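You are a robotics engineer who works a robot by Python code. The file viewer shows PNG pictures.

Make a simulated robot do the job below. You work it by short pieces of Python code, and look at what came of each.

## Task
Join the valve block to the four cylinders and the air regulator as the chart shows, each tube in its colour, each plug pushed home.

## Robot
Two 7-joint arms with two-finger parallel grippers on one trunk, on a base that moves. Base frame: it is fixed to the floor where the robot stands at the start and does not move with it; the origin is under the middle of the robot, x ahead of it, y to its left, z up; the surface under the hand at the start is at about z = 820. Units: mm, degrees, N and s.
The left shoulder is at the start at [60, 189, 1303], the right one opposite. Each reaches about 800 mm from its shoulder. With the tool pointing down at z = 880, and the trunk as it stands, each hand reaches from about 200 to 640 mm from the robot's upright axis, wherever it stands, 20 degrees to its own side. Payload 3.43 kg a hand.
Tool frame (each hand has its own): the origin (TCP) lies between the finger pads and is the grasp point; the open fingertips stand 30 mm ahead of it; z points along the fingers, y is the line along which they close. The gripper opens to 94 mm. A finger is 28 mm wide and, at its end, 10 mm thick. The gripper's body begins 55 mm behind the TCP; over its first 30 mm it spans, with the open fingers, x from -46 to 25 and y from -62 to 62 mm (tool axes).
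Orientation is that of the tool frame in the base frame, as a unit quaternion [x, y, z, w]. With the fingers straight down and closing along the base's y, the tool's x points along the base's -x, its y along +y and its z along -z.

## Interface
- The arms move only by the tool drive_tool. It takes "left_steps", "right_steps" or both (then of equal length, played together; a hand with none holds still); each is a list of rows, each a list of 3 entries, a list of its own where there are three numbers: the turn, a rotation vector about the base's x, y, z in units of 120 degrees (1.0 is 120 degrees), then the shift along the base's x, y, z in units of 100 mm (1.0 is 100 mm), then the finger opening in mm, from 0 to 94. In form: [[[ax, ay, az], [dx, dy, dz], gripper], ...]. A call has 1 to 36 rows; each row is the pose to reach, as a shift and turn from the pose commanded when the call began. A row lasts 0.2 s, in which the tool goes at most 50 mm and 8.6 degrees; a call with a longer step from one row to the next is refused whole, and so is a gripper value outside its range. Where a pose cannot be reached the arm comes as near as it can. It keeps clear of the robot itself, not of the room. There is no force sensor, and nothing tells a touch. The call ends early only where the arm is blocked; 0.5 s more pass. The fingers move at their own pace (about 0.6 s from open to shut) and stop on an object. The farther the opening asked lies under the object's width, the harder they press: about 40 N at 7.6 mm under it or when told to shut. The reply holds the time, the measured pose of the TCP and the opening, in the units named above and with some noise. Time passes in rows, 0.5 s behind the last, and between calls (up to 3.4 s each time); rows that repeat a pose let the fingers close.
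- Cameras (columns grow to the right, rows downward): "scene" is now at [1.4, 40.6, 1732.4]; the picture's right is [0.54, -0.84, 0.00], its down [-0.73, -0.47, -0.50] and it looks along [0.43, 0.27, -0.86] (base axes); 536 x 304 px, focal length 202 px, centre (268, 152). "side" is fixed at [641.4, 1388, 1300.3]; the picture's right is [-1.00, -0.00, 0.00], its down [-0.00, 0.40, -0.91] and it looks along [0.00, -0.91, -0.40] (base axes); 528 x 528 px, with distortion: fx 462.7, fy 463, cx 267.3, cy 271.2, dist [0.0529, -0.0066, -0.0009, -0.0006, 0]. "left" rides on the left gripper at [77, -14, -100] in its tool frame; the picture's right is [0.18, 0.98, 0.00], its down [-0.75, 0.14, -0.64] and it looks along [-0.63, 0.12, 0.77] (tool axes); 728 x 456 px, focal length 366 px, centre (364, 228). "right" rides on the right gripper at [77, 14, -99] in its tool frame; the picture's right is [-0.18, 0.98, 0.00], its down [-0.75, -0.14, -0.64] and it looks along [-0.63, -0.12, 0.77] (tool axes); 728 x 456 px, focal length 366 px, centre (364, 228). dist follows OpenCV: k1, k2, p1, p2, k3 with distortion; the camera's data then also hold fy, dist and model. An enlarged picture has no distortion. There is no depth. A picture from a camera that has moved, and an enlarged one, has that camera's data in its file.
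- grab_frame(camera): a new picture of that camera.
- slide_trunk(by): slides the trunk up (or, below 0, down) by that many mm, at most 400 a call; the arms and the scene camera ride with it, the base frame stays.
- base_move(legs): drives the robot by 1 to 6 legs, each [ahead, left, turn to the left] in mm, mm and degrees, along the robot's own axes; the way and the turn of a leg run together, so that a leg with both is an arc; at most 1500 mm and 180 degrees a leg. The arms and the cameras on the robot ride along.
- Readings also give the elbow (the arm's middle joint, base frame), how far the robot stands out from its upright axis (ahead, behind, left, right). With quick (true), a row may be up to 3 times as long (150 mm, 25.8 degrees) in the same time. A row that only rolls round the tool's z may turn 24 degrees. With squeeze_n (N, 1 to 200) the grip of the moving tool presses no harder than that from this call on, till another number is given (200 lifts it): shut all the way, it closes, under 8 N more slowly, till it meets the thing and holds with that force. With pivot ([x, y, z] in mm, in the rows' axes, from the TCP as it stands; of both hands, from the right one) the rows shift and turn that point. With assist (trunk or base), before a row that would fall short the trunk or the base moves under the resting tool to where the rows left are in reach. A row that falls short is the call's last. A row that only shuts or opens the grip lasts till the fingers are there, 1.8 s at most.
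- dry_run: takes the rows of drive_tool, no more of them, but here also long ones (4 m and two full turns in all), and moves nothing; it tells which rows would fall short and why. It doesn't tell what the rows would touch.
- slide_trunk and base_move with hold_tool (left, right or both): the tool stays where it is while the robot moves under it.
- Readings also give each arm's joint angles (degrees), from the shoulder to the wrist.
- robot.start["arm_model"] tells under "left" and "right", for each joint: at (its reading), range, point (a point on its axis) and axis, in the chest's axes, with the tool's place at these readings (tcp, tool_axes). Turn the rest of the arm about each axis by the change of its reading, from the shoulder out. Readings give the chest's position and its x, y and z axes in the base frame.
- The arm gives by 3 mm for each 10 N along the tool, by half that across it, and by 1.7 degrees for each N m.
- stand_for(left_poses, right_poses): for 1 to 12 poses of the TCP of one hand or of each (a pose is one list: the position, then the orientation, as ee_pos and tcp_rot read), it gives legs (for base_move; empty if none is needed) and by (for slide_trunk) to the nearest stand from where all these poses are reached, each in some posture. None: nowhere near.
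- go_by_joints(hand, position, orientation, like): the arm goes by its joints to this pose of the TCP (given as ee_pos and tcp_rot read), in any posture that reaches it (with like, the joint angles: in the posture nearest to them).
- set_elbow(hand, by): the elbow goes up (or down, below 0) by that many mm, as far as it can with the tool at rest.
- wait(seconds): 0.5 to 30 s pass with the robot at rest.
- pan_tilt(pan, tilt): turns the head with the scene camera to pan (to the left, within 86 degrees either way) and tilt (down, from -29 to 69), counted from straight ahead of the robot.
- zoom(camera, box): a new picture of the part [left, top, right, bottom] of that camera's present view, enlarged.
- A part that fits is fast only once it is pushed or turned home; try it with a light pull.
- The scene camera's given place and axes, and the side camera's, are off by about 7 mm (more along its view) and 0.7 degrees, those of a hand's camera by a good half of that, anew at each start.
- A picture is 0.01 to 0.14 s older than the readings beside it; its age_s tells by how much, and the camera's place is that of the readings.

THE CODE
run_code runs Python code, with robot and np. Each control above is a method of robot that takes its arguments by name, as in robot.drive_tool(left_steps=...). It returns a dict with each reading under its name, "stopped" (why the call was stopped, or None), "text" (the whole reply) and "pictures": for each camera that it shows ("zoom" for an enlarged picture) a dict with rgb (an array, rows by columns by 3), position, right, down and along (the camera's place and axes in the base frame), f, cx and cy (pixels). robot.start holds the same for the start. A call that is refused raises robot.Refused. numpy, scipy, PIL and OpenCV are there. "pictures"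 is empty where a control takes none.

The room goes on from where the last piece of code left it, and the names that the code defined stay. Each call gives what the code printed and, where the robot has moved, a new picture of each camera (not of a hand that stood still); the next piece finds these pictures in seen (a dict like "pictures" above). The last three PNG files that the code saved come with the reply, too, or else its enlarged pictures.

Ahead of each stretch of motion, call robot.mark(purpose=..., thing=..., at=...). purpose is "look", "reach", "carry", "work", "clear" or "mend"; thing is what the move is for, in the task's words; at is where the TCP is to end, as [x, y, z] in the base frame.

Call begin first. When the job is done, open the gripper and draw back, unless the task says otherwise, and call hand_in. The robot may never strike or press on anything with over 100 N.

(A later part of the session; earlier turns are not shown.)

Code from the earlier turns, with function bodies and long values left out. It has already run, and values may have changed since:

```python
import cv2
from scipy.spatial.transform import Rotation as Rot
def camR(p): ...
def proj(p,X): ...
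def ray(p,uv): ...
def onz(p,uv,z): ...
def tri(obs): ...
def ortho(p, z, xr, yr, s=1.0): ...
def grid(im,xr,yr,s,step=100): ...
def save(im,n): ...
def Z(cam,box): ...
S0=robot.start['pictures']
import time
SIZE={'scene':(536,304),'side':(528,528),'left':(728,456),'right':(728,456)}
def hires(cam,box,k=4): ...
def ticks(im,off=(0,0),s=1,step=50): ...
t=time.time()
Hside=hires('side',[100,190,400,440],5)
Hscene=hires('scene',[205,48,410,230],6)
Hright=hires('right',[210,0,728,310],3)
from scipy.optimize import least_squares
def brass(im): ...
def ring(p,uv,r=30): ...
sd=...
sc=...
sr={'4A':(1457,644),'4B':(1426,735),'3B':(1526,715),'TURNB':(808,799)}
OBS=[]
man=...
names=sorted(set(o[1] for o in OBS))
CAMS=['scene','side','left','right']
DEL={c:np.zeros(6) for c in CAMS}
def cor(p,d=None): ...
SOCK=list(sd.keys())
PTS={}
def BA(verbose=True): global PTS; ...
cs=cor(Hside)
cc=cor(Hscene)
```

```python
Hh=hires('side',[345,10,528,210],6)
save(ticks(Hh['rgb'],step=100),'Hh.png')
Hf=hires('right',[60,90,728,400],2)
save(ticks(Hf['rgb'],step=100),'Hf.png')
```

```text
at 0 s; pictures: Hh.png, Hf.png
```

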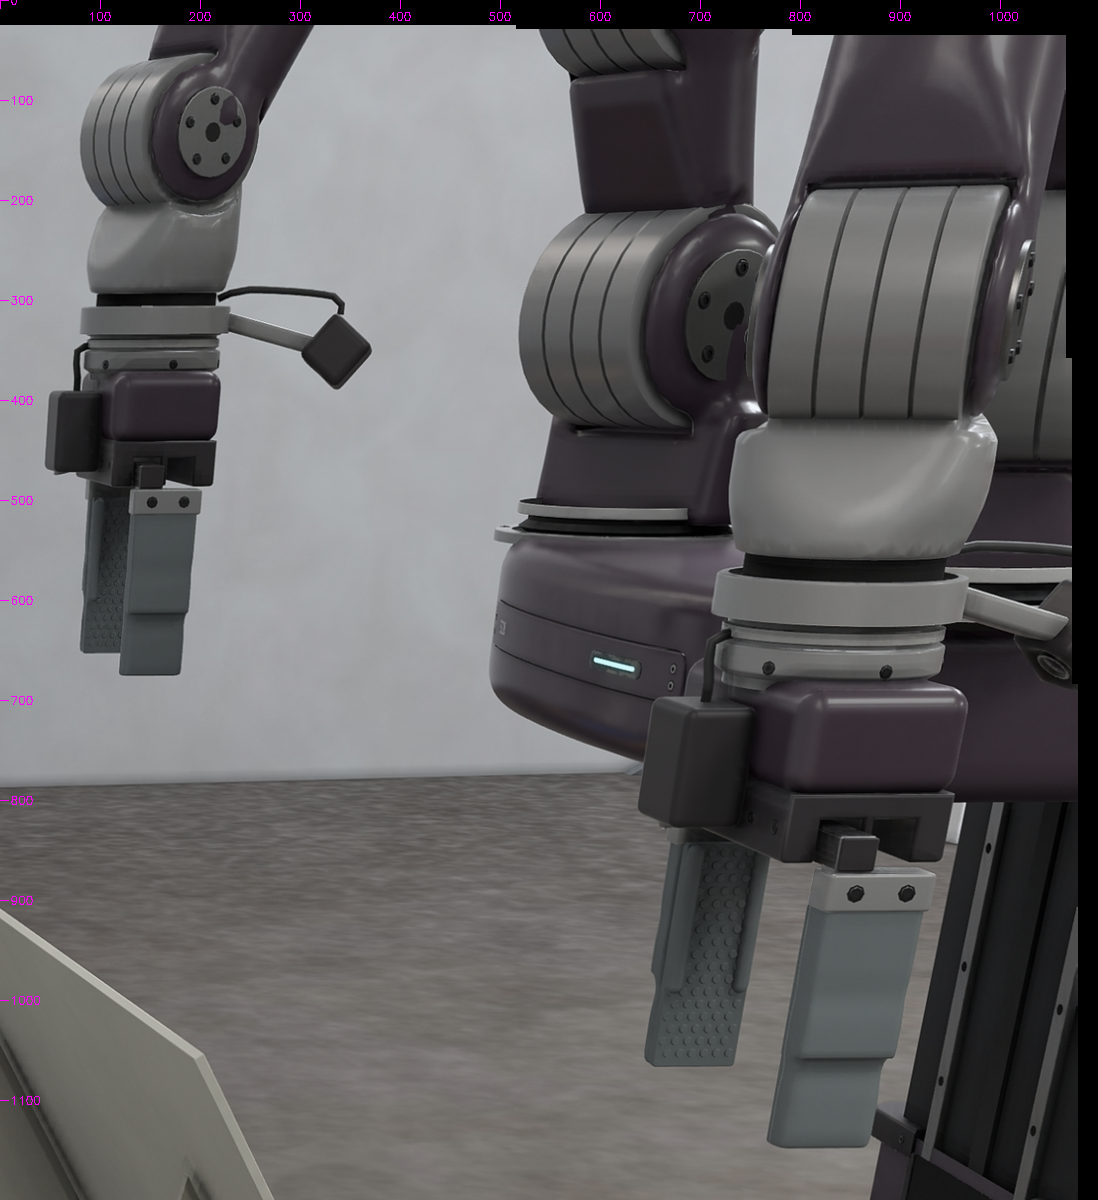

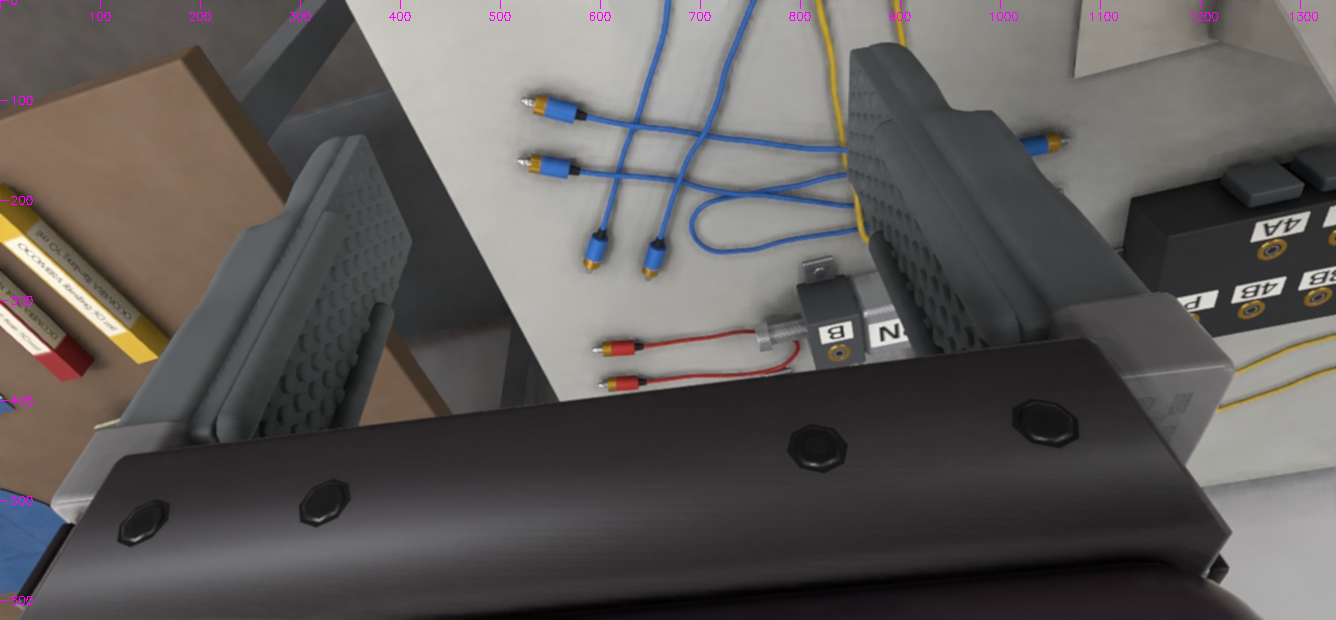

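```python
st=robot.start
def pose(r,h): return np.array(r[h+'_ee_pos'],float),Rot.from_quat(r[h+'_tcp_rot']).as_matrix()
def ontool(p,uv,P,R,ax,val):
    o,d=ray(p,uv); o=(o-P)@R; d=d@R; return o+d*(val-o[ax])/d[ax]
ch=cor(Hh)
PL,RL=pose(st,'left'); PR,RR=pose(st,'right')
print('left hand')
for n,uv,y in [('tipA',(767,1146),57),('tipB',(871,1147),57),('stepA',(785,1058),61),('stepB',(895,1057),61),('mountA',(818,873),62),('mountB',(935,873),62),('mountC',(933,910),62),('far tipA',(650,1066),-47),('far tipB',(735,1065),-47),('ridge end',(676,990),-47),('ridge end2',(738,990),-47),('bodyA',(785,862),50),('bodyB',(950,862),50),('bodyTop',(953,793),50),('purple',(968,700),40),('box low',(655,826),20),('box low2',(742,826),20),('box top',(668,700),20),('ringL',(715,595),0),('ringR',(968,600),0),('wristL',(730,480),0)]:
    print(n,ontool(ch,uv,PL,RL,1,y))
print('right hand')
for n,uv,y in [('tipA',(120,675),57),('tipB',(181,674),57),('camlow',(338,389),28),('camR',(372,350),28),('camL',(301,352),28),('camT',(338,313),28),('box',(47,470),-20),('boxT',(49,393),-20),('wristL',(80,140),-20),('wristR',(258,130),20)]:
    print(n,ontool(ch,uv,PR,RR,1,y))
cf=cor(Hf)
for n,uv,y in [('tip+',(850,48),47),('tip-',(362,134),-47),('tip- far',(412,240),-47),('body',(1092,338),None),('body2',(117,457),None)]:
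    print(n,ontool(cf,uv,PR,RR,1,y) if y else ontool(cf,uv,PR,RR,2,-55))
def ony(p,uv,y):
    o,d=ray(p,uv); return o+d*(y-o[1])/d[1]
for y in (-100,-50,0,50): print('chest front',y,ony(ch,(490,690),y))
print('chest under',ony(ch,(1000,800),270),ony(ch,(1000,800),189),ony(ch,(630,755),100))
for y in (-80,0,80): print('column',y,ony(ch,(940,802),y),ony(ch,(875,1110),y),ony(cor(S0['side']),(466,337),y))
for uv in [(305,880),(430,912),(560,975),(700,1070),(730,1092)]: print('chest top edge',onz(cc,uv,1190))
for uv in [(205,232),(183,263),(190,280),(345,250),(372,272)]: print('chest top edge',onz(cor(S0['scene']),uv,1190))
```

```text
left hand
tipA [-16.6  57.   30.4]
tipB [15.5 57.  30.9]
stepA [-17.7  61.    2. ]
stepB [15.6 61.   1.9]
mountA [-18.1  62.  -53.4]
mountB [ 16.3  62.  -53.1]
mountC [ 17.8  62.  -42.3]
far tipA [-14.5 -47.   30.9]
far tipB [ 14.6 -47.   30.7]
ridge end [ -9.8 -47.    4.8]
ridge end2 [ 11.2 -47.    5. ]
bodyA [-23.1  50.  -54.5]
bodyB [ 26.1  50.  -54.2]
bodyTop [ 23.   50.  -74.2]
purple [ 27.   40.  -99.4]
box low [-51.7  20.  -60.5]
box low2 [-25.   20.  -60.3]
box top [-53.6  20.  -97.7]
ringL [ -36.4    0.  -125.9]
ringR [  40.8    0.  -123.9]
wristL [ -37.3    0.  -158.5]
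right hand
tipA [-15.5  57.   29.7]
tipB [13.9 57.  29.4]
camlow [ 83.2  28.  -96.4]
camR [  97.4   28.  -113.3]
camL [  64.    28.  -112.6]
camT [  79.5   28.  -129.3]
box [-43.9 -20.  -59.3]
boxT [-45.4 -20.  -94.5]
wristL [ -38.4  -20.  -204.9]
wristR [  36.2   20.  -206.3]
tip+ [14.5 47.  30. ]
tip- [ 16.5 -47.   25.1]
tip- far [-10.5 -47.   26.1]
body [ 23.5  46.9 -55. ]
body2 [ 23.5 -49.3 -55. ]
chest front -100 [ 148.7 -100.  1127.8]
chest front -50 [ 165.3  -50.  1133.5]
chest front 0 [ 181.8    0.  1139.3]
chest front 50 [ 198.4   50.  1145. ]
chest under [  65.1  270.  1127.7] [  23.4  189.  1115.3] [ 148.2  100.  1122.3]
column -80 [ -84.4  -80.  1073.3] [-81.8 -80.  911.3] [-85.1 -80.  376.5]
column 0 [ -44.8    0.  1085.6] [-42.4   0.  932.4] [-45.6   0.  426.8]
column 80 [  -5.3   80.  1097.9] [ -3.   80.  953.5] [ -6.  80. 477.]
chest top edge [ 126.8  164.7 1190. ]
chest top edge [ 144.6  109.2 1190. ]
chest top edge [ 151.2   47.  1190. ]
chest top edge [ 147.9  -21.2 1190. ]
chest top edge [ 146.6  -35.4 1190. ]
chest top edge [ -20.   217.6 1190. ]
chest top edge [ -98.7  215.5 1190. ]
chest top edge [-114.6  178.4 1190. ]
chest top edge [ 128.6  -90.9 1190. ]
chest top edge [ 118.9 -159.5 1190. ]
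at 0 s; pictures: none, as the robot has not moved
```

```python
TA=np.radians(6.6); T0=np.array([366.5,-248,0]); TR=Rot.from_euler('z',TA).as_matrix()
def toT(X): return (np.asarray(X,float)-T0)@TR
def toB(U): return np.asarray(U,float)@TR.T+T0
for n in SOCK: print(n,toT(PTS[n]),end='; ')
print()
for n,uvs in {'block':[(615,299),(846,290),(908,481),(631,496)],'lift':[(461,587),(606,580),(613,821),(445,832)],'clamp':[(768,568),(908,561),(976,795),(811,808)],'air':[(423,258),(535,253),(538,341),(412,349)],'stop':[(491,130),(580,127),(586,218)],'turn':[(690,146),(779,144),(806,237),(704,241)]}.items():
    print(n,[toT(onz(cs,uv,868.5))[:2].round().tolist() for uv in uvs])
print('rod end',toT(onz(cs,(534,964),843)),toT(onz(cc,(877,558),843)),toT(onz(cc,(967,477),843)))
print('gusset',[toT(onz(cs,uv,822)).round().tolist() for uv in [(1085,381),(1214,629)]])
print('chart',toT([454.5,628.6,1108.5]),toT([503.2,206.8,1112.7]),toT(onz(cc,(470,760),824)),toT([832.1,247.6,913.4]))
for n in PTS:
    if n[-1] in 'ab': print(n,toT(PTS[n]),end='; ')
print()
for i in range(4):
    r=robot.grab_frame(camera='right'); print(r['text'].replace('\n',' | ')[:700]); print(r['pictures']['right']['position'],r['pictures']['right']['along'].round(4).tolist())
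```

```text
STOPB [499.5 204.8 869.1]; STOPA [499.4 335.2 869.1]; TURNB [379.4 254.6 869. ]; TURNA [379.2 385.1 869.1]; AIR [527.5 512.8 869.1]; P [423.2 512.7 869.1]; 4B [423.1 556.8 869.1]; 3B [423.2 601.  869.1]; 2B [423.2 645.1 869.1]; 1B [423.1 689.3 869.1]; 4A [363.1 556.7 869.1]; 3A [363.2 600.9 869.1]; 2A [363.1 645.1 869.1]; 1A [363.1 689.2 869.1]; LIFTA [499.1 806.7 869.1]; LIFTB [499.  937.  869.1]; CLAMPA [379.2 806.5 869.1]; CLAMPB [379.2 936.7 869.1]; 
block [[448.0, 485.0], [329.0, 488.0], [330.0, 715.0], [448.0, 715.0]]
lift [[517.0, 787.0], [460.0, 788.0], [462.0, 955.0], [516.0, 955.0]]
clamp [[396.0, 786.0], [341.0, 788.0], [342.0, 955.0], [397.0, 956.0]]
air [[548.0, 411.0], [489.0, 411.0], [487.0, 537.0], [548.0, 540.0]]
stop [[517.0, 183.0], [461.0, 184.0], [461.0, 358.0]]
turn [[395.0, 233.0], [341.0, 236.0], [342.0, 405.0], [397.0, 404.0]]
rod end [489.2 993.3 843. ] [371.  194.6 843. ] [492.2 143.6 843. ]
gusset [[208.0, 514.0, 822.0], [210.0, 776.0, 822.0]]
chart [ 188.2  860.7 1108.5] [ 188.1  436.1 1112.7] [ 52.2 437.3 824. ] [519.5 438.8 913.4]
B1a [654.7 800.3 826.9]; B1b [614.5 822.1 827. ]; B2a [302.4 387.6 827.6]; B2b [256.  388.7 827.6]; B3a [143.1 119.1 826.8]; B3b [183.8 101.1 826. ]; B4a [258.  141.2 827.7]; B4b [237.4 101.6 827.3]; Ra [413.1  88.1 826.8]; Y1a [643.8 516.3 826.7]; Y1b [600.1 500.4 826.6]; Y4a [ 91.  321.5 827.1]; Y4b [ 97.  277.1 826.9]; 
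taken
[ 264.7  -54.8 1274.4] [0.6301, -0.1183, -0.7675]
taken
[ 264.7  -54.8 1274.4] [0.6301, -0.1183, -0.7675]
taken
[ 264.7  -54.8 1274.4] [0.6301, -0.1183, -0.7675]
taken
[ 264.7  -54.8 1274.4] [0.6301, -0.1183, -0.7675]
at 0 s; pictures: none, as the robot has not moved
```

```python
AM=robot.start['arm_model']
LIM=np.array(AM['left']['range'],float)
L1,L2,LF,OFF,LT=158.7,162.5,270.5,34.5,205.0
def rz(a): c,s=np.cos(a),np.sin(a); return np.array([[c,-s,0],[s,c,0],[0,0,1]])
def ry(a): c,s=np.cos(a),np.sin(a); return np.array([[c,0,s],[0,1,0],[-s,0,c]])
def fk_poe(h,q):
    m=AM[h]; R=np.eye(3); t=np.zeros(3); pts=[]
    for i in range(7):
        a=np.array(m['axis'][i]); p=np.array(m['point'][i]); pts.append(R@p+t)
        Ri=Rot.from_rotvec(a/np.linalg.norm(a)*np.radians(q[i]-m['at'][i])).as_matrix()
        t=t+R@(p-Ri@p); R=R@Ri
    return R@np.array(m['tcp'])+t, R@np.array(m['tool_axes']).T, np.array(pts)
for h in ['left','right']:
    P,R,pts=fk_poe(h,np.zeros(7)); print(h,P,R.round(2).tolist()); print(pts)
    for i in [0,4,6]:
        q=np.zeros(7); q[i]=10; print(i,Rot.from_matrix(fk_poe(h,q)[1]@R.T).as_rotvec(degrees=True))
```

```text
left [ 58.3 186.2 793.7] [[1.0, -0.0, -0.0], [0.0, 1.0, -0.0], [0.0, 0.0, 1.0]]
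[[ 59.  187.3 -99.3]
 [ 58.9 187.2   0.7]
 [ 58.8 187.  159.4]
 [ 93.4 186.8 318.3]
 [ 58.7 186.7 404.8]
 [ 58.5 186.4 588.7]
 [ 58.4 186.4 658.7]]
0 [-0. -0. 10.]
4 [  0.   0. -10.]
6 [  0.   0. -10.]
right [  58.2 -191.4  793.2] [[1.0, -0.0, -0.0], [0.0, 1.0, -0.0], [0.0, 0.0, 1.0]]
[[  59.  -190.3  -99.8]
 [  58.9 -190.5    0.2]
 [  58.8 -190.6  159. ]
 [  93.3 -190.8  317.7]
 [  58.5 -191.   404.3]
 [  58.4 -191.2  588.2]
 [  58.3 -191.3  658.2]]
0 [  0.   0. -10.]
4 [-0. -0. 10.]
6 [-0. -0. 10.]
at 0 s; pictures: none, as the robot has not moved
```

```python
SG={'left':1,'right':-1}
A34=np.arctan2(34.6,158.8); A4W=np.arctan2(-34.8,270.3); L3=np.hypot(34.8,270.3)
def shoulder(h,stand):  # stand=(x,y,heading deg,chest z), base frame
    return np.array([stand[0],stand[1],stand[3]])+rz(np.radians(stand[2]))@np.array([59,188.8*SG[h],0])
def wrap(a): return (a+180)%360-180
def ik(h,P,R,stand,psis=np.arange(60,260,3.)):
    s=SG[h]; Hd=rz(np.radians(stand[2])); W=Hd.T@(P-LT*R[:,2]-shoulder(h,stand)); Rc=Hd.T@R
    az=np.arctan2(W[1],W[0]); r=np.hypot(W[0],W[1]); ps=np.radians(psis)
    er=r-L3*np.sin(ps+A4W); ez=W[2]-L3*np.cos(ps+A4W); d=np.hypot(er,ez)
    c=(d*d-L1*L1-L2*L2)/(2*L1*L2); ok=np.abs(c)<=1
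    out=[]
    if not ok.any(): return np.zeros((0,7))
    ps,er,ez,c=ps[ok],er[ok],ez[ok],c[ok]
    b=np.arccos(c); q2=np.arctan2(er,ez)-np.arctan2(L2*np.sin(b),L1+L2*np.cos(b)); q3=b-A34; q4=ps-q2-q3
    M0=rz(az).T@Rc; cs_,sn=np.cos(ps),np.sin(ps)
    m0=cs_[:,None]*M0[0]-sn[:,None]*M0[2]; m1=np.tile(M0[1],(len(ps),1)); m2=sn[:,None]*M0[0]+cs_[:,None]*M0[2]
    a=np.arctan2(m1[:,2],m0[:,2]); be=np.arccos(np.clip(m2[:,2],-1,1)); g=np.arctan2(m2[:,1],-m2[:,0])
    for sg in (1,-1):
        aa=a if sg>0 else a+np.pi; gg=g if sg>0 else g+np.pi
        out.append(np.stack([np.full_like(ps,s*az),q2,q3,q4,-s*aa,sg*be,-s*gg],1))
    q=wrap(np.degrees(np.concatenate(out)))
    return q
def margin(q): return np.minimum(q-LIM[:,0],LIM[:,1]-q).min(-1)
def fk(h,q,stand):
    s=SG[h]; q=np.radians(q); R=rz(np.radians(stand[2])+s*q[0]); S=shoulder(h,stand)
    R2=R@ry(q[1]); p3=S+R2@[0,0,L1]; R3=R@ry(q[1]+q[2]); p4=p3+R3@[34.6,0,158.8]; R4=R@ry(q[1]+q[2]+q[3]); W=p4+R4@[-34.8,0,270.3]
    Rt=R4@rz(-s*q[4])@ry(q[5])@rz(-s*q[6])
    return W+LT*Rt[:,2],Rt,np.array([S,p3,p4,p4+R4@[-34.8,0,86],W])
st0=(1.4,0.9,0,1302.6)
for h in SG:
    print(fk(h,st[h+'_joint angles'],st0)[0],st[h+'_ee_pos']); q=ik(h,*pose(st,h),st0); i=np.abs(q-st[h+'_joint angles']).sum(1).argmin(); print(q[i],st[h+'_joint angles'])
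# ---------- obstacles, table frame
ZT=819.0; ZS=869.1
BOX={'block':(328,449,485,716,ZT,868),'solen':(316,329,536,710,ZT,860),'lift':(460,518,786,956,ZT,868),'liftrod':(477,501,956,996,ZT+12,856),'clamp':(340,398,786,956,ZT,868),'clamprod':(357,381,956,996,ZT+12,856),
 'stop':(460,518,183,358,ZT,868),'stoprod':(477,503,142,183,ZT+12,856),'turn':(340,398,233,406,ZT,868),'turnrod':(357,383,192,233,ZT+12,856),'air':(487,549,410,540,ZT,868),'knob':(500,539,419,458,ZT,915),'standbase':(38,216,434,862,ZT,823),'wall':(760,900,-500,2000,0,2500)}
for n,(u0,v0) in {'lift':(489,807),'lift2':(489,937),'clamp':(369,807),'clamp2':(369,937),'stop':(489,335),'stop2':(489,205),'turn':(369,385),'turn2':(369,255)}.items(): BOX[n+'foot']=(u0-50,u0+50,v0-13,v0+13,ZT,826)
def sdbox(U,b):
    lo=np.array(b[0::2]); hi=np.array(b[1::2]); d=np.maximum(lo-U,U-hi)
    return np.linalg.norm(np.maximum(d,0),axis=-1)+np.minimum(d.max(-1),0)
def sdchart(U):
    # the chart with its gussets, taken as a solid wedge
    n=np.array([-287.,0,136.]); n/=np.linalg.norm(n)
    d=np.stack([(U-[50,0,824])@n,U[:,0]-(212-22*np.clip((U[:,2]-980)/100,0,1)),U[:,2]-1114,434-U[:,1],U[:,1]-863],-1)
    return np.linalg.norm(np.maximum(d,0),axis=-1)+np.minimum(d.max(-1),0)
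def boxpts(x,y,z,step=8):
    g=[np.linspace(a,b,max(2,int(np.ceil((b-a)/step))+1)) for a,b in (x,y,z)]
    P=np.stack(np.meshgrid(*g,indexing='ij'),-1).reshape(-1,3)
    e=sum(((P[:,i]==g[i][0])|(P[:,i]==g[i][-1])).astype(int) for i in range(3))
    return P[e>=1]
def handpts(h,w):
    s=SG[h]; parts={}
    f=[]
    for sg in (1,-1):
        f+=[boxpts((-14.5,14.5),sorted((sg*w/2,sg*(w/2+10))),(2,30)),boxpts((-16,16),sorted((sg*w/2,sg*(w/2+15))),(-55,2),12)]
    parts['fing']=np.concatenate(f)
    parts['body']=np.concatenate([boxpts((-25,25),(-52,52),(-105,-55),13),boxpts((-47,-25),(-24,24),(-98,-58),13)])
    c=boxpts((-12.5,12.5),(-22,22),(-12.5,12.5),12)@ry(np.radians(-39)).T+[81,-14*s,-112]
    parts['cam']=np.concatenate([c,np.array([[x,-14*s*x/80,-138] for x in (45,60,80)])])
    a=np.radians(np.arange(0,360,30))
    parts['wrist']=np.concatenate([np.stack([40*np.cos(a),40*np.sin(a),np.full(12,z)],1) for z in (-110,-130,-160,-185,-205,-225)]+[[[0,0,-245]]])
    return parts
_HP={}
PLUGGED=[]
def clear(h,P,R,w=14,q=None,stand=None,plugged=None,skipfing=True):
    key=(h,round(w))
    if key not in _HP: _HP[key]=handpts(h,w)
    best={}
    plugged=PLUGGED if plugged is None else plugged
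    for n,pts in _HP[key].items():
        U=toT(P+pts@R.T); ds={k:sdbox(U,b).min() for k,b in BOX.items()}; ds['chart']=sdchart(U).min()
        if not(n=='fing' and skipfing): ds['table']=U[:,2].min()-ZT
        for k in plugged:
            c=toT(PTS[k]); ds['p'+k]=sdbox(U,(c[0]-7,c[0]+7,c[1]-7,c[1]+7,ZS,ZS+40)).min()
        k=min(ds,key=ds.get); best[n]=(round(ds[k]),k)
    if q is not None:
        J=fk(h,q,stand)[2]; pts=np.concatenate([np.linspace(J[i],J[i+1],6) for i in (1,2,3)]); U=toT(pts)
        dc=sdchart(U).min()-50; dw=sdbox(U,BOX['wall']).min()-50
        C=(np.concatenate([pts[6:],P+np.outer(np.linspace(0,-200,6),R[:,2])])-[stand[0],stand[1],stand[3]])@rz(np.radians(stand[2]))
        db=sdbox(C,(-150,150,-255,255,-185,-110)).min()-50
        best['arm']=min([(round(dc),'chart'),(round(dw),'wall'),(round(db),'chest')])
    return best
def toolR(head,tilt,camup):
    # tool z leans by tilt from straight down toward heading head (table frame); camup: camera on the upper side
    a=np.radians(head)+TA; t=np.radians(tilt); d=np.array([np.cos(a),np.sin(a),0]); z=d*np.sin(t)+np.array([0,0,-np.cos(t)])
    x=d*np.cos(t)+np.array([0,0,np.sin(t)]); x=x if camup else -x
    return np.stack([x,np.cross(z,x),z],1)
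def gripgeo(th,hh=6.3):
    # plug's collar face (on its axis) and axis in tool axes, for a pick at tilt th; hh = axis above the finger's low corner
    t=np.radians(th); a=np.array([np.cos(t),0,np.sin(t)]); up=np.array([np.sin(t),0,-np.cos(t)])
    s=29*np.cos(t)+3.5
    return np.array([-14.5,0,30])+up*hh+a*s, a
def pickpose(face,head,th):
    R=toolR(head,th,True); return face-R@gripgeo(th)[0],R
def inspose(sock,head,th,dz=0):
    R=toolR(head,90-th,False); return PTS[sock]+[0,0,dz]-R@gripgeo(th)[0],R
def mkstand(u,v,hd=0,z=1302.6):
    b=toB([u,v,0]); return (b[0],b[1],hd+6.6,z)
R=toolR(0,30,False); print(R@gripgeo(60)[1], toolR(0,60,True)@gripgeo(60)[1])
# plugs: boot end (u,v), heading
PL0={'B4a':((258,141),-30),'B4b':((237,102),-30),'B3a':((143,119),-119),'B3b':((184,101),-119),'Y4a':((91,322),182),'Y4b':((97,277),182),'B2a':((302,388),89),'B2b':((256,389),89),'Ra':((413,88),-97),'Rb':((366,88),-97),
'Y2a':((376,1058),-6),'Y2b':((374,1012),-6),'Y3a':((212,997),-43),'Y3b':((197,960),-43),'B1a':((655,800),-111),'B1b':((614.5,822),-111),'Y1a':((644,516),-72),'Y1b':((600,500),-72)}
def face_of(uv,hd): return toB([uv[0]+36*np.cos(np.radians(hd)),uv[1]+36*np.sin(np.radians(hd)),ZT+7])
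def bestq(h,P,R,stand):
    q=ik(h,P,R,stand); out=[]
    for sg in (1,-1):
        qq=q[q[:,5]*sg>0]
        out.append(qq[margin(qq).argmax()] if len(qq) else None)
    return out
def report(stand,th,names,hands=SG):
    for n in names:
        uv,hd=PL0[n]; P,R=pickpose(face_of(uv,hd),hd,th)
        for h in hands:
            for q in bestq(h,P,R,stand):
                if q is not None and margin(q)>0: print(n,h,q.round(),round(margin(q)),min(clear(h,P,R,30,q,stand).values()))
report(mkstand(-50,620),55,PL0)
```

```text
[ 244.2  495.7 1099. ] [245.0, 497.3, 1097.9]
[ 59.   23.7  24.5 104.8  -0.2  27.1 -58.9] [59.0, 22.7, 25.6, 104.6, 0.0, 27.1, -59.0]
[ 342.   -70.7 1175.9] [342.3, -68.1, 1175.6]
[-23.   12.   12.2 122.7   0.   33.   23. ] [-22.6, 9.7, 16.0, 120.8, 0.0, 33.5, 22.6]
[-0. -0. -1.] [1.  0.1 0. ]
B4a right [ 63.  57.  93.  27. 145.  53.   2.] 2 (25, 'table')
B4a right [ 63.  95.   5. 104. -28. -76. 167.] 5 (25, 'table')
B4b right [ 71.  60.  87.  28. 135.  51.   5.] 4 (25, 'table')
B4b right [ 71.  92.   8.  98. -35. -69. 167.] 5 (25, 'table')
B3a right [ 37.  61.  92.  16. -90.  54. -15.] 1 (25, 'chest')
B3a right [  37.   91.   11.   94.   72.  -58. -163.] 9 (25, 'table')
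B3b right [ 35.  68.  66.  38. -90.  54. -11.] 1 (25, 'table')
B3b right [ 35.  66.  82.  13.  96. -55. 158.] 11 (25, 'table')
Y4a right [ 22.  90.  12.  93. -31.  42.   9.] 13 (25, 'table')
Y4a right [  22.   90.   12.   93.  149.  -42. -171.] 1 (25, 'table')
Y4b right [ 30.  87.  17.  85. -36.  48.   6.] 7 (25, 'table')
Y4b right [ 30.  64.  90.   7. 153. -71. 170.] 2 (21, 'chest')
B2a right [  36.   73.   66.   20. -134.  -68. -162.] 10 (-8, 'turn')
B2b right [41. 86. 20. 77. 52. 53. -3.] 2 (23, 'chart')
B2b right [  41.   67.   79.   16. -137.  -67. -165.] 7 (23, 'chart')
Ra right [ 23. 103.   5.  42. -83.  53. -37.] 2 (6, 'stoprod')
Ra right [ 23. 103.   5.  42.  97. -53. 143.] 29 (6, 'stoprod')
Rb right [ 25.  86.  35.  34. -90.  51. -30.] 4 (6, 'turnrod')
Rb right [ 25.  85.  42.  25.  93. -51. 146.] 23 (6, 'turnrod')
Y2a left [ 53.  69.  79.  11. 105.  47.  25.] 8 (25, 'table')
Y2a left [  53.   69.   74.   19.  -73.  -48. -159.] 13 (25, 'table')
Y2b left [ 48.  64.  86.  15. 115.  47.  17.] 8 (-12, 'clamprod')
Y2b left [  48.   64.   86.   15.  -65.  -47. -163.] 9 (-12, 'clamprod')
Y3a left [75. 89. 13. 84. 66. 52. -7.] 3 (25, 'table')
Y3a left [  75.   66.   83.   13. -127.  -65. -162.] 10 (25, 'table')
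Y3b left [ 76.  93.   6.  96.  72.  49. -17.] 6 (25, 'table')
Y3b left [  76.   93.    6.   96. -108.  -49.  163.] 9 (25, 'table')
at 0 s; pictures: none, as the robot has not moved
```

```python
def posq(h,P,R,stand):
    q=ik(h,P,R,stand,np.arange(80,240,2.)); q=q[q[:,5]>0]
    if not len(q): return None,-99
    m=margin(q); return q[m.argmax()],m.max()
for (u,z) in [(-30,1260),(-120,1260)]:
  for th in (45,50):
    print('stand u',u,'z',z,'th',th,' v:',list(range(350,901,50)))
    for n,(uv,hd) in PL0.items():
        P,R=pickpose(face_of(uv,hd),hd,th)
        for h in SG:
            row=[posq(h,P,R,mkstand(u,v,0,z))[1] for v in range(350,901,50)]
            if max(row)>0: print('%4s %5s'%(n,h),' '.join('%3d'%m if m>0 else '  .' for m in row),min(clear(h,P,R,30).values()))
```

```text
stand u -30 z 1260 th 45  v: [350, 400, 450, 500, 550, 600, 650, 700, 750, 800, 850, 900]
 B4a  left  20  23  24  23   .   .   .   .   .   .   .   . (40, 'table')
 B4a right   .   .   .   .   0   6  11  17  22  24  23  22 (40, 'table')
 B4b  left  21  22  22  19   .   .   .   .   .   .   .   . (40, 'table')
 B4b right   .   .   .   .   3  10  15  19  22  22  22   . (40, 'table')
 B3a  left  16  18  20  21  18   .   .   .   .   .   .   . (40, 'table')
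 B3a right  28  21  14  10   9  10  11  14  17  19  20  21 (40, 'table')
 B3b  left  15  16  18  17   .   .   .   .   .   .   .   . (40, 'table')
 B3b right  23  18  13  10  10  10  12  14  15  17  18   . (40, 'table')
 Y4a  left  17  12   7   2   .   .   .   .   .   .   .   . (40, 'table')
 Y4a right  22  29  34  37  36  31  25  20  14  10   5   0 (40, 'table')
 Y4b  left  12   7   2   .   .   .   .   .   .   .   .   . (40, 'table')
 Y4b right  27  33  35  35  32  26  20  14  10   5   .   . (40, 'table')
 B2a  left   2   .   .   .   .   .   .   .   .   .   .   . (-1, 'turnfoot')
 B2a right  11  10  10  11  13  12  10   5   .   .   .   . (-1, 'turnfoot')
 B2b  left   6   .   .   .   .   .   .   .   .   .   .   . (23, 'chart')
 B2b right   9   9  10  12  15  17  15  10   3   .   .   . (23, 'chart')
  Ra  left  16   .   .   .   .   .   .   .   .   .   .   . (17, 'stop')
  Ra right   5   7   8   9  10  12  14  15  15   .   .   . (17, 'stop')
  Rb  left  19  20   .   .   .   .   .   .   .   .   .   . (23, 'turnrod')
  Rb right   9  10  10  10  11  13  15  17  20  19   .   . (23, 'turnrod')
 Y2a  left   .   3  11  14  15  16  15  12   8   6   .   . (32, 'clamprod')
 Y2a right   .   .   .   .   .   .   .   .   .   8  13  14 (32, 'clamprod')
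 Y2b  left   2  11  13  15  16  14  12   8   6   .   .   . (-10, 'clamprod')
 Y2b right   .   .   .   .   .   .   .   .   7  12  14  15 (-10, 'clamprod')
 Y3a  left   .   .   .   1   8  13  15  14  12   7   .   . (40, 'table')
 Y3a right   .   .   .   .   .   .   .   .   .   .   .   5 (40, 'table')
 Y3b  left   .   .   .   7  12  15  15  14  10   3   .   . (40, 'table')
 Y3b right   .   .   .   .   .   .   .   .   .   .   3  10 (40, 'table')
 Y1b  left   .   .   3   6   .   .   .   .   .   .   .   . (4, 'air')
 Y1b right   .   .   .   .   .   .   .   .   .   1   5   5 (4, 'air')
stand u -30 z 1260 th 50  v: [350, 400, 450, 500, 550, 600, 650, 700, 750, 800, 850, 900]
 B4a  left  15  19  19  19   .   .   .   .   .   .   .   . (32, 'table')
 B4a right   .   .   .   .   .   1   6  12  17  19  19  19 (32, 'table')
 B4b  left  17  18  18  17   .   .   .   .   .   .   .   . (32, 'table')
 B4b right   .   .   .   .   .   5  10  15  17  18  18   . (32, 'table')
 B3a  left  11  13  15  17  17   .   .   .   .   .   .   . (32, 'table')
 B3a right  25  20  12   6   4   5   7   9  12  14  16  18 (32, 'table')
 B3b  left  10  12  13  15   .   .   .   .   .   .   .   . (32, 'table')
 B3b right  18  15  10   6   5   5   7   9  11  13  14   . (32, 'table')
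 Y4a  left  11   6   1   .   .   .   .   .   .   .   .   . (32, 'table')
 Y4a right  17  23  29  30  30  25  20  14   8   3   .   . (32, 'table')
 Y4b  left   6   1   .   .   .   .   .   .   .   .   .   . (32, 'table')
 Y4b right  22  27  30  30  26  20  14   8   3   .   .   . (32, 'table')
 B2a right   6   5   5   7   8   8   5   .   .   .   .   . (-2, 'turn')
 B2b  left   0   .   .   .   .   .   .   .   .   .   .   . (23, 'chart')
 B2b right   4   4   5   8  11  12   9   3   .   .   .   . (23, 'chart')
  Ra  left  12   .   .   .   .   .   .   .   .   .   .   . (12, 'stop')
  Ra right   .   1   3   4   5   7   9  11  12   .   .   . (12, 'stop')
  Rb  left  14  17   .   .   .   .   .   .   .   .   .   . (15, 'turnrod')
  Rb right   3   4   4   5   6   8  10  13  15  17   .   . (15, 'turnrod')
 Y2a  left   .   .   7   9  10  11  10   7   4   1   .   . (32, 'clamprod')
 Y2a right   .   .   .   .   .   .   .   .   .   4   8   9 (32, 'clamprod')
 Y2b  left   .   7   8  10  11  10   7   4   1   .   .   . (-11, 'clamprod')
 Y2b right   .   .   .   .   .   .   .   .   3   8   9  10 (-11, 'clamprod')
 Y3a  left   .   .   .   .   2   7  10  11   9   5   .   . (32, 'table')
 Y3b  left   .   .   .   1   7  11  12  11   9   2   .   . (32, 'table')
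 Y3b right   .   .   .   .   .   .   .   .   .   .   .   3 (32, 'table')
 Y1b  left   .   .   0   2   .   .   .   .   .   .   .   . (-1, 'air')
 Y1b right   .   .   .   .   .   .   .   .   .   .   2   . (-1, 'air')
stand u -120 z 1260 th 45  v: [350, 400, 450, 500, 550, 600, 650, 700, 750, 800, 850, 900]
 B4a  left  27  29  30  28   .   .   .   .   .   .   .   . (40, 'table')
 B4a right   4   2   .   .   .   2  12  23  28  29  29   . (40, 'table')
 B4b  left  27  28  28   .   .   .   .   .   .   .   .   . (40, 'table')
 B4b right   .   .   .   .   2  11  21  26  28  28  26   . (40, 'table')
 B3a  left  12  14  15  12   .   .   .   .   .   .   .   . (40, 'table')
 B3a right  19  17  14  12  10  10  10  11  13  14  14   . (40, 'table')
 B3b  left  11  12   9   .   .   .   .   .   .   .   .   . (40, 'table')
 B3b right  13  13  12  11  10  10  10  11  12  11   .   . (40, 'table')
 Y4a  left   8   2   .   .   .   .   .   .   .   .   .   . (40, 'table')
 Y4a right  11  17  19  21  21  19  15  10   5   1   .   . (40, 'table')
 Y4b  left   2   .   .   .   .   .   .   .   .   .   .   . (40, 'table')
 Y4b right  15  17  19  19  17  13  10   5   0   .   .   . (40, 'table')
 B2a right  11  10   9   9   7   5   0   .   .   .   .   . (-1, 'turnfoot')
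 B2b right  12  10  10  10  11  10   6   0   .   .   .   . (23, 'chart')
  Ra right   .   .   .   1   2   1   .   .   .   .   .   . (17, 'stop')
  Rb right   0   3   5   7   8   9  10   9   .   .   .   . (23, 'turnrod')
 Y2a  left   .   .  11  17  19  21  22  21  19  11   1   . (32, 'clamprod')
 Y2a right   .   .   .   .   .   .   .   .   .   .  15  18 (32, 'clamprod')
 Y2b  left   .   9  17  19  21  22  21  19  11   2   .   . (-10, 'clamprod')
 Y2b right   .   .   .   .   .   .   .   .   .  14  18  20 (-10, 'clamprod')
 Y3a  left   .   .   .   0   6  10  10  10   9   6   3   . (40, 'table')
 Y3a right   .   .   .   .   .   .   .   .   .   .   .   3 (40, 'table')
 Y3b  left   .   .   .   5  10  11  10   9   7   3   .   . (40, 'table')
 Y3b right   .   .   .   .   .   .   .   .   .   .   2   7 (40, 'table')
stand u -120 z 1260 th 50  v: [350, 400, 450, 500, 550, 600, 650, 700, 750, 800, 850, 900]
 B4a  left  22  24  25  26   .   .   .   .   .   .   .   . (32, 'table')
 B4a right   .   .   .   .   .   1  11  18  23  25  26   . (32, 'table')
 B4b  left  23  23  24   .   .   .   .   .   .   .   .   . (32, 'table')
 B4b right   .   .   .   .   2  10  16  21  23  24  24   . (32, 'table')
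 B3a  left   7   9  10   9   .   .   .   .   .   .   .   . (32, 'table')
 B3a right  13  12  10   7   5   5   5   6   8  10  11   . (32, 'table')
 B3b  left   6   7   6   .   .   .   .   .   .   .   .   . (32, 'table')
 B3b right   7   8   7   6   5   4   5   6   7   7   .   . (32, 'table')
 Y4a  left   1   .   .   .   .   .   .   .   .   .   .   . (32, 'table')
 Y4a right   5   8  12  12  12  10   8   3   .   .   .   . (32, 'table')
 Y4b right   6  10  12  12  10   6   3   .   .   .   .   . (32, 'table')
 B2a right   6   5   4   4   2   .   .   .   .   .   .   . (-2, 'turn')
 B2b right   6   5   5   6   5   4   0   .   .   .   .   . (23, 'chart')
  Rb right   .   .   .   2   3   5   6   6   .   .   .   . (15, 'turnrod')
 Y2a  left   .   .   8  13  15  17  18  16  14  10   0   . (32, 'clamprod')
 Y2a right   .   .   .   .   .   .   .   .   .   .  11  14 (32, 'clamprod')
 Y2b  left   .   8  13  15  17  18  16  14  11   1   .   . (-11, 'clamprod')
 Y2b right   .   .   .   .   .   .   .   .   .  11  14  16 (-11, 'clamprod')
 Y3a  left   .   .   .   .   1   5   6   5   4   3   .   . (32, 'table')
 Y3b  left   .   .   .   .   4   6   6   5   3   .   .   . (32, 'table')
 Y3b right   .   .   .   .   .   .   .   .   .   .   .   2 (32, 'table')
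at 0 s; pictures: none, as the robot has not moved
```

```python
stand=mkstand(-30,620,0,1260)
hs=list(range(-120,121,15))
print(' '*13,' '.join('%6d'%x for x in hs))
for n in SOCK:
    for h in SG:
        row=[]
        for hd in hs:
            P,R=inspose(n,hd,50); q,m=posq(h,P,R,stand)
            if m>0:
                c=clear(h,P,R,26,q,stand); c.pop('fing'); row.append('%2d/%3d'%(m,min(c.values())[0]))
            else: row.append('     .')
        if any('/' in r for r in row): print('%7s %5s'%(n,h),' '.join(row))
```

```text
-120   -105    -90    -75    -60    -45    -30    -15      0     15     30     45     60     75     90    105    120
  STOPB right      .      . 11/ 44 19/ 42 26/ 56 22/ 56  5/ 56 14/ 56 27/ 56 23/ 64 16/ 67  6/ 72      .      .      .      .      .
  STOPA  left      .      .      . 27/ 16 40/ 16 41/ 25 40/ 42 27/ 51      .      .      .      .      .      .      .      .      .
  STOPA right      .      .  4/ 17 14/ 16 19/ 16 22/ 25 11/ 42      .  7/ 56 17/ 56 22/ 56 16/ 56  9/ 57      .      .      .      .
  TURNB  left      .      . 27/ 56 40/ 56 37/ 30 42/  9 31/  1 14/ -3      .      .      .      .      .      .      .      .      .
  TURNB right  5/ 33 10/ 44 13/ 56 13/ 56  5/ 56  0/ 52      .      .  3/ 74 10/ 72 15/ 71 11/ 72  8/ 75  0/ 76      .      .      .
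  TURNA  left  2/ 40 16/ 53 24/ 56 33/ 56 19/ 35 14/  6 29/-12 26/-25 18/-19  7/ -1      .      .      .      .      .      .      .
  TURNA right      .  6/ 53  9/ 56 12/ 56  9/ 56  6/ 25  3/  0      .      .  3/ 46  6/ 63  9/ 63 12/ 63  9/ 56  6/ 56      .      .
    AIR  left      .      .  9/ 68 21/ 56 31/ 56 34/ 56 11/ 56 34/ 55 30/ 45 20/ 35  7/ 22      .      .      .      .      .      .
    AIR right      .      .      .      .  8/ 56 17/ 56 23/ 56 22/ 55 10/ 45  5/ 35 20/ 22 25/ 16 18/ 16 11/ 16      .      .      .
      P  left      . 10/ 56 17/ 56 24/ 56 17/ 56  5/ 51  4/ 27 17/ 17 24/ 10 18/ 22 11/ 33      .      .      .      .      .      .
      P right      .      .      .  7/ 56 12/ 56 15/ 56 10/ 37  4/ 24      .      .  0/ 44  6/ 58 14/ 56 13/ 50 10/ 30  4/ 17      .
     4B  left      .  9/ 56 16/ 56 21/ 56 16/ 56  6/ 54      .  9/ 18 18/ 14 19/ 19 14/ 38  6/ 56      .      .      .      .      .
     4B right      .      .      .  3/ 56 10/ 56 13/ 56 17/ 34  8/ 23  0/ 19      .      .  5/ 59 13/ 59 15/ 51 12/ 36  5/ 32      .
     3B  left      .  8/ 63 14/ 62 19/ 59 15/ 56  5/ 56      .  2/ 21 11/ 15 20/ 19 15/ 37 10/ 56  2/ 57      .      .      .      .
     3B right      .      .      .      .  6/ 57 13/ 56 16/ 36 13/ 20  5/ 18      .      .  4/ 56 12/ 56 17/ 59 13/ 63  7/ 28      .
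     2B  left      .  7/ 56 13/ 56 17/ 56 12/ 57  5/ 60      .      .  5/ 18 12/ 22 17/ 35 13/ 56  6/ 56      .      .      .      .
     2B right      .      .      .      .  0/ 56 10/ 57 15/ 37 20/ 19 13/ 15  3/ 19      .  4/ 56 14/ 56 19/ 56 14/ 56  8/ 36      .
     1B  left      .  5/ 56 11/ 56 15/ 56 13/ 56  5/ 58      .      .  0/ 19  8/ 23 15/ 34 14/ 56 11/ 56  3/ 56      .      .      .
     1B right      .      .      .      .      .  5/ 54 14/ 38 19/ 21 18/ 13 11/ 18      .  5/ 54 16/ 56 21/ 56 16/ 56  9/ 56      .
     4A  left  7/ 56 13/ 56 16/ 56 13/ 56  4/ 34      .      .  3/-32 12/-38 17/-33 13/-17  8/  4      .      .      .      .      .
     4A right      .      .  0/ 56  7/ 56  9/ 35 12/  4  8/-16  6/-31  2/-37      .      .  3/  3  7/ 35 10/ 57 11/ 56  8/ 56  6/ 46
     3A  left  7/ 57 11/ 61 14/ 62 10/ 63  4/ 34      .      .  0/-31  5/-37 12/-33 13/-18 10/  6  5/ 34      .      .      .      .
     3A right      .      .      .  2/ 61  8/ 36 11/  5 13/-17  7/-31  4/-37      .      .  0/  4  5/ 34 10/ 62 13/ 63 10/ 61  7/ 46
     2A  left  7/ 57 10/ 56 13/ 56 10/ 56  5/ 34  1/  4      .      .  3/-37  7/-31 13/-17 11/  5  8/ 36  3/ 56      .      .      .
     2A right      .      .      .      .  5/ 34 10/  6 13/-17 14/-33  5/-37  0/-31      .      .  4/ 34 10/ 56 15/ 56 11/ 56  7/ 56
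     1A  left  6/ 57  8/ 56 11/ 56 10/ 56  7/ 34  3/  4      .      .  1/-37  6/-31  9/-16 12/  4  9/ 35  7/ 56  2/ 56      .      .
     1A right      .      .      .      .      .  7/  4 13/-16 16/-33 13/-38  5/-32      .      .  5/ 34 12/ 56 17/ 56 13/ 56  8/ 56
  LIFTA  left      .      .      .  7/ 56 15/ 56 20/ 56 17/ 56  8/ 56      .  8/ 57 17/ 56 20/ 56 15/ 56  7/ 56      .      .      .
  LIFTA right      .      .      .      .      .      .      . 12/ 56 25/ 56 35/ 56 34/ 57 28/ 56 36/ 56 26/ 56 14/ 58      .      .
  LIFTB  left      .      .      .      .  5/ 69 15/ 64 20/ 61 21/ 56 11/ 56      . 11/ 56 21/ 56 20/ 56 15/ 56  6/ 56      .      .
  LIFTB right      .      .      .      .      .      .      .      .      .      . 29/ 49 32/ 56 29/ 56 18/ 33      .      .      .
 CLAMPA  left      .  4/ 56  7/ 56 10/ 56 10/ 63  8/ 42  4/  0  0/-15      .  0/-15  5/  0  8/ 25 10/ 50 10/ 56  7/ 56  4/ 56      .
 CLAMPA right      .      .      .      .      .      .  1/-14 12/-22 20/-24 27/-22 17/-10      . 15/ 40 25/ 56 21/ 56 15/ 56  5/ 56
 CLAMPB  left      .      .      .  6/ 77  9/ 76 13/ 73 10/ 72  5/ 69  1/ 29      .      .  3/ 25  6/ 56 13/ 56 11/ 56  8/ 56  3/ 56
 CLAMPB right      .      .      .      .      .      .      .      .  8/-27 23/-27 34/-14 39/  8 30/ 32 38/ 56 27/ 56 14/ 56      .
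at 0 s; pictures: none, as the robot has not moved
```

```python
tgt=mkstand(-45,650); print(tgt)
d=np.array([tgt[0]-1.2,tgt[1]-3.4,0])@rz(np.radians(3.3)); print(d)
robot.mark(purpose='reach',thing='valve block, cylinders and tubes',at=[593,365,1176])
r=robot.base_move(legs=[[float(d[0]),float(d[1]),6.6]])
print(r['text']); LAST=r
```

```text
(np.float64(247.08907772761887), np.float64(392.5201258680786), 6.6, 1302.6)
[267.9 374.3   0. ]
time_s: 2.9
left_ee_pos: [423.8, 911.6, 1099.6]
left_tcp_rot: [-0.06, 0.998, 0.0, 0.0]
left_gripper_width: 94.3
left_joint angles: [59.0, 22.6, 25.6, 104.7, -0.1, 27.2, -58.9]
left_elbow: [363.0, 770.6, 1526.5]
right_ee_pos: [587.5, 359.7, 1176.4]
right_tcp_rot: [-0.059, 0.998, 0.001, 0.0]
right_gripper_width: 94.3
right_joint angles: [-22.5, 9.7, 16.0, 120.8, 0.0, 33.6, 22.6]
right_elbow: [433.3, 275.0, 1588.4]
trunk travel left (down, up): [-875.0, 115.0]
robot x, y, heading: [239.9, 394.0, 6.9]
stands out: [394.0, 257.0, 556.0, 275.0]
chest position: [240.1, 391.0, 1302.6]
chest axes: [[0.993, 0.1182, 0.0003], [-0.1182, 0.993, 0.0004], [-0.0003, -0.0005, 1.0]]
head pan, tilt: [32.6, 59.6]
at 3 s; pictures: scene, right, left, side
```

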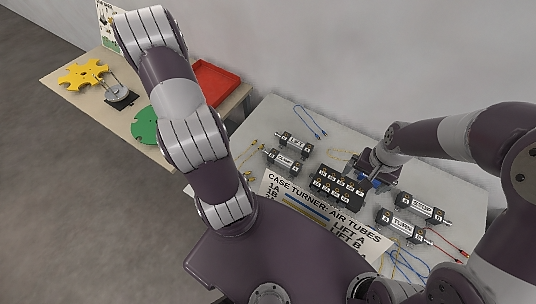

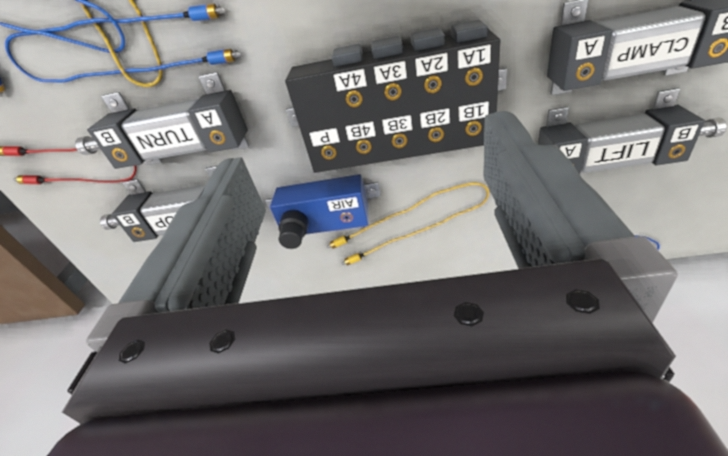

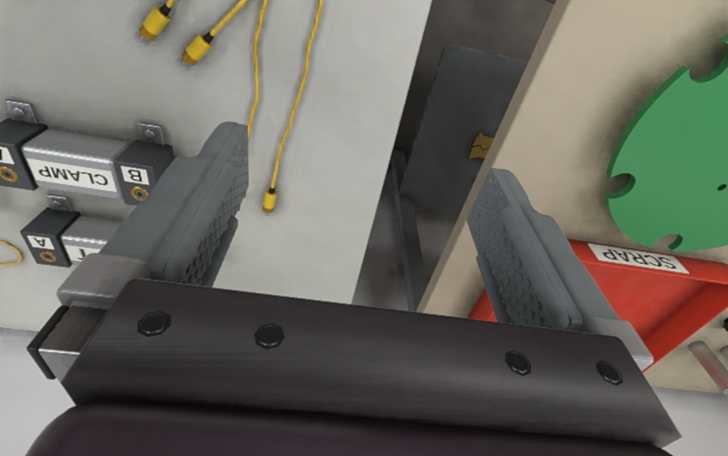

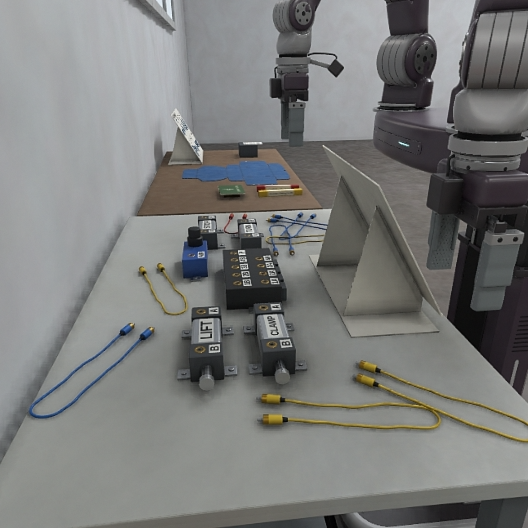

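```python
for h in SG:
    for rr in (st,LAST):
        P,R=pose(rr,h); p=rr['pictures'][h]
        print(h,((p['position']-P)@R).round(2).tolist(),(camR(p)@R).round(4).tolist())
    p=robot.grab_frame(camera=h)['pictures'][h]; print('again',p['position'],LAST['pictures'][h]['position'], seen[h]['position'])
Hr1=hires('right',[0,0,728,290],3)
Hl1=hires('left',[0,0,330,290],3)
Hs1=hires('scene',[230,90,480,285],6)
def addsock(p,names,draw=None):
    c=cor(p); im=p['rgb'].copy(); out={}
    for n in names:
        uv=proj(c,PTS[n]); dist=(PTS[n]-c['position'])@c['along']; r=int(c['f']*9/dist*1.5)+3
        try: x,dia=ring(p,uv,r)
        except Exception as e: print(n,'fail'); continue
        OBS.append((p,n,x,1.0)); out[n]=x; print(n,(x-uv).round(1),round(dia*dist/c['f'],1),end=' | ')
        cv2.drawMarker(im,tuple(int(round(a)) for a in x),(255,0,255),0,9,1)
    print()
    if draw: save(im,draw)
    return out
def showpred(p,fn,names=None):
    c=cor(p); im=p['rgb'].copy()
    for n in (names or PTS):
        uv=proj(c,PTS[n]); 
        if np.abs(uv).max()<5000: cv2.drawMarker(im,tuple(int(round(a)) for a in uv),(255,0,255),0,9,1)
    save(im,fn)
showpred(Hr1,'a.png'); showpred(Hl1,'b.png'); showpred(Hs1,'c.png')
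```

```text
left [77.86, -16.76, -98.94] [[0.1867, 0.9824, 0.0007], [-0.7525, 0.1434, -0.6427], [-0.6315, 0.1194, 0.7661]]
Traceback (most recent call last):
  File "code17", line 4, in <module>
    P,R=pose(rr,h); p=rr['pictures'][h]
                      ~~~~~~~~~~~~~~^^^
KeyError: 'left'
at 3 s; pictures: none, as the robot has not moved
```

```python
for h in SG:
    for rr,pp in ((st,S0),(LAST,seen)):
        P,R=pose(rr,h); p=pp[h]
        print(h,((p['position']-P)@R).round(2).tolist(),(camR(p)@R).round(4).tolist())
    p=robot.grab_frame(camera=h)['pictures'][h]; print('again',p['position'], seen[h]['position'])
Hr1=hires('right',[0,0,728,290],3)
Hl1=hires('left',[0,0,330,290],3)
Hs1=hires('scene',[230,90,480,285],6)
def addsock(p,names,draw=None):
    c=cor(p); im=p['rgb'].copy(); out={}
    for n in names:
        uv=proj(c,PTS[n]); dist=(PTS[n]-c['position'])@c['along']; r=int(c['f']*9/dist*1.5)+3
        try: x,dia=ring(p,uv,r)
        except Exception as e: print(n,'fail'); continue
        OBS.append((p,n,x,1.0)); out[n]=x; print(n,(x-uv).round(1),round(dia*dist/c['f'],1),end=' | ')
        cv2.drawMarker(im,tuple(int(round(a)) for a in x),(255,0,255),0,9,1)
    print()
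    if draw: save(im,draw)
    return out
def showpred(p,fn,names=None):
    c=cor(p); im=p['rgb'].copy()
    for n in (names or PTS):
        uv=proj(c,PTS[n]); 
        if np.abs(uv).max()<5000: cv2.drawMarker(im,tuple(int(round(a)) for a in uv),(255,0,255),0,9,1)
    save(im,fn)
showpred(Hr1,'a.png'); showpred(Hl1,'b.png'); showpred(Hs1,'c.png')
```

```text
left [77.86, -16.76, -98.94] [[0.1867, 0.9824, 0.0007], [-0.7525, 0.1434, -0.6427], [-0.6315, 0.1194, 0.7661]]
left [75.21, -14.8, -99.9] [[0.1825, 0.9832, -0.0001], [-0.7552, 0.1401, -0.6403], [-0.6296, 0.117, 0.7682]]
again [ 350.9  887.9 1199.5] [ 350.9  887.9 1199.5]
right [77.6, 13.3, -98.8] [[-0.1836, 0.983, 0.0007], [-0.7545, -0.1405, -0.6411], [-0.6301, -0.1183, 0.7675]]
right [76.44, 15.31, -99.68] [[-0.1847, 0.9828, 0.0012], [-0.7538, -0.1409, -0.6418], [-0.6306, -0.1194, 0.7668]]
again [ 509.8  365.7 1276.1] [ 509.8  365.7 1276.1]
at 3 s; pictures: b.png, c.png
```

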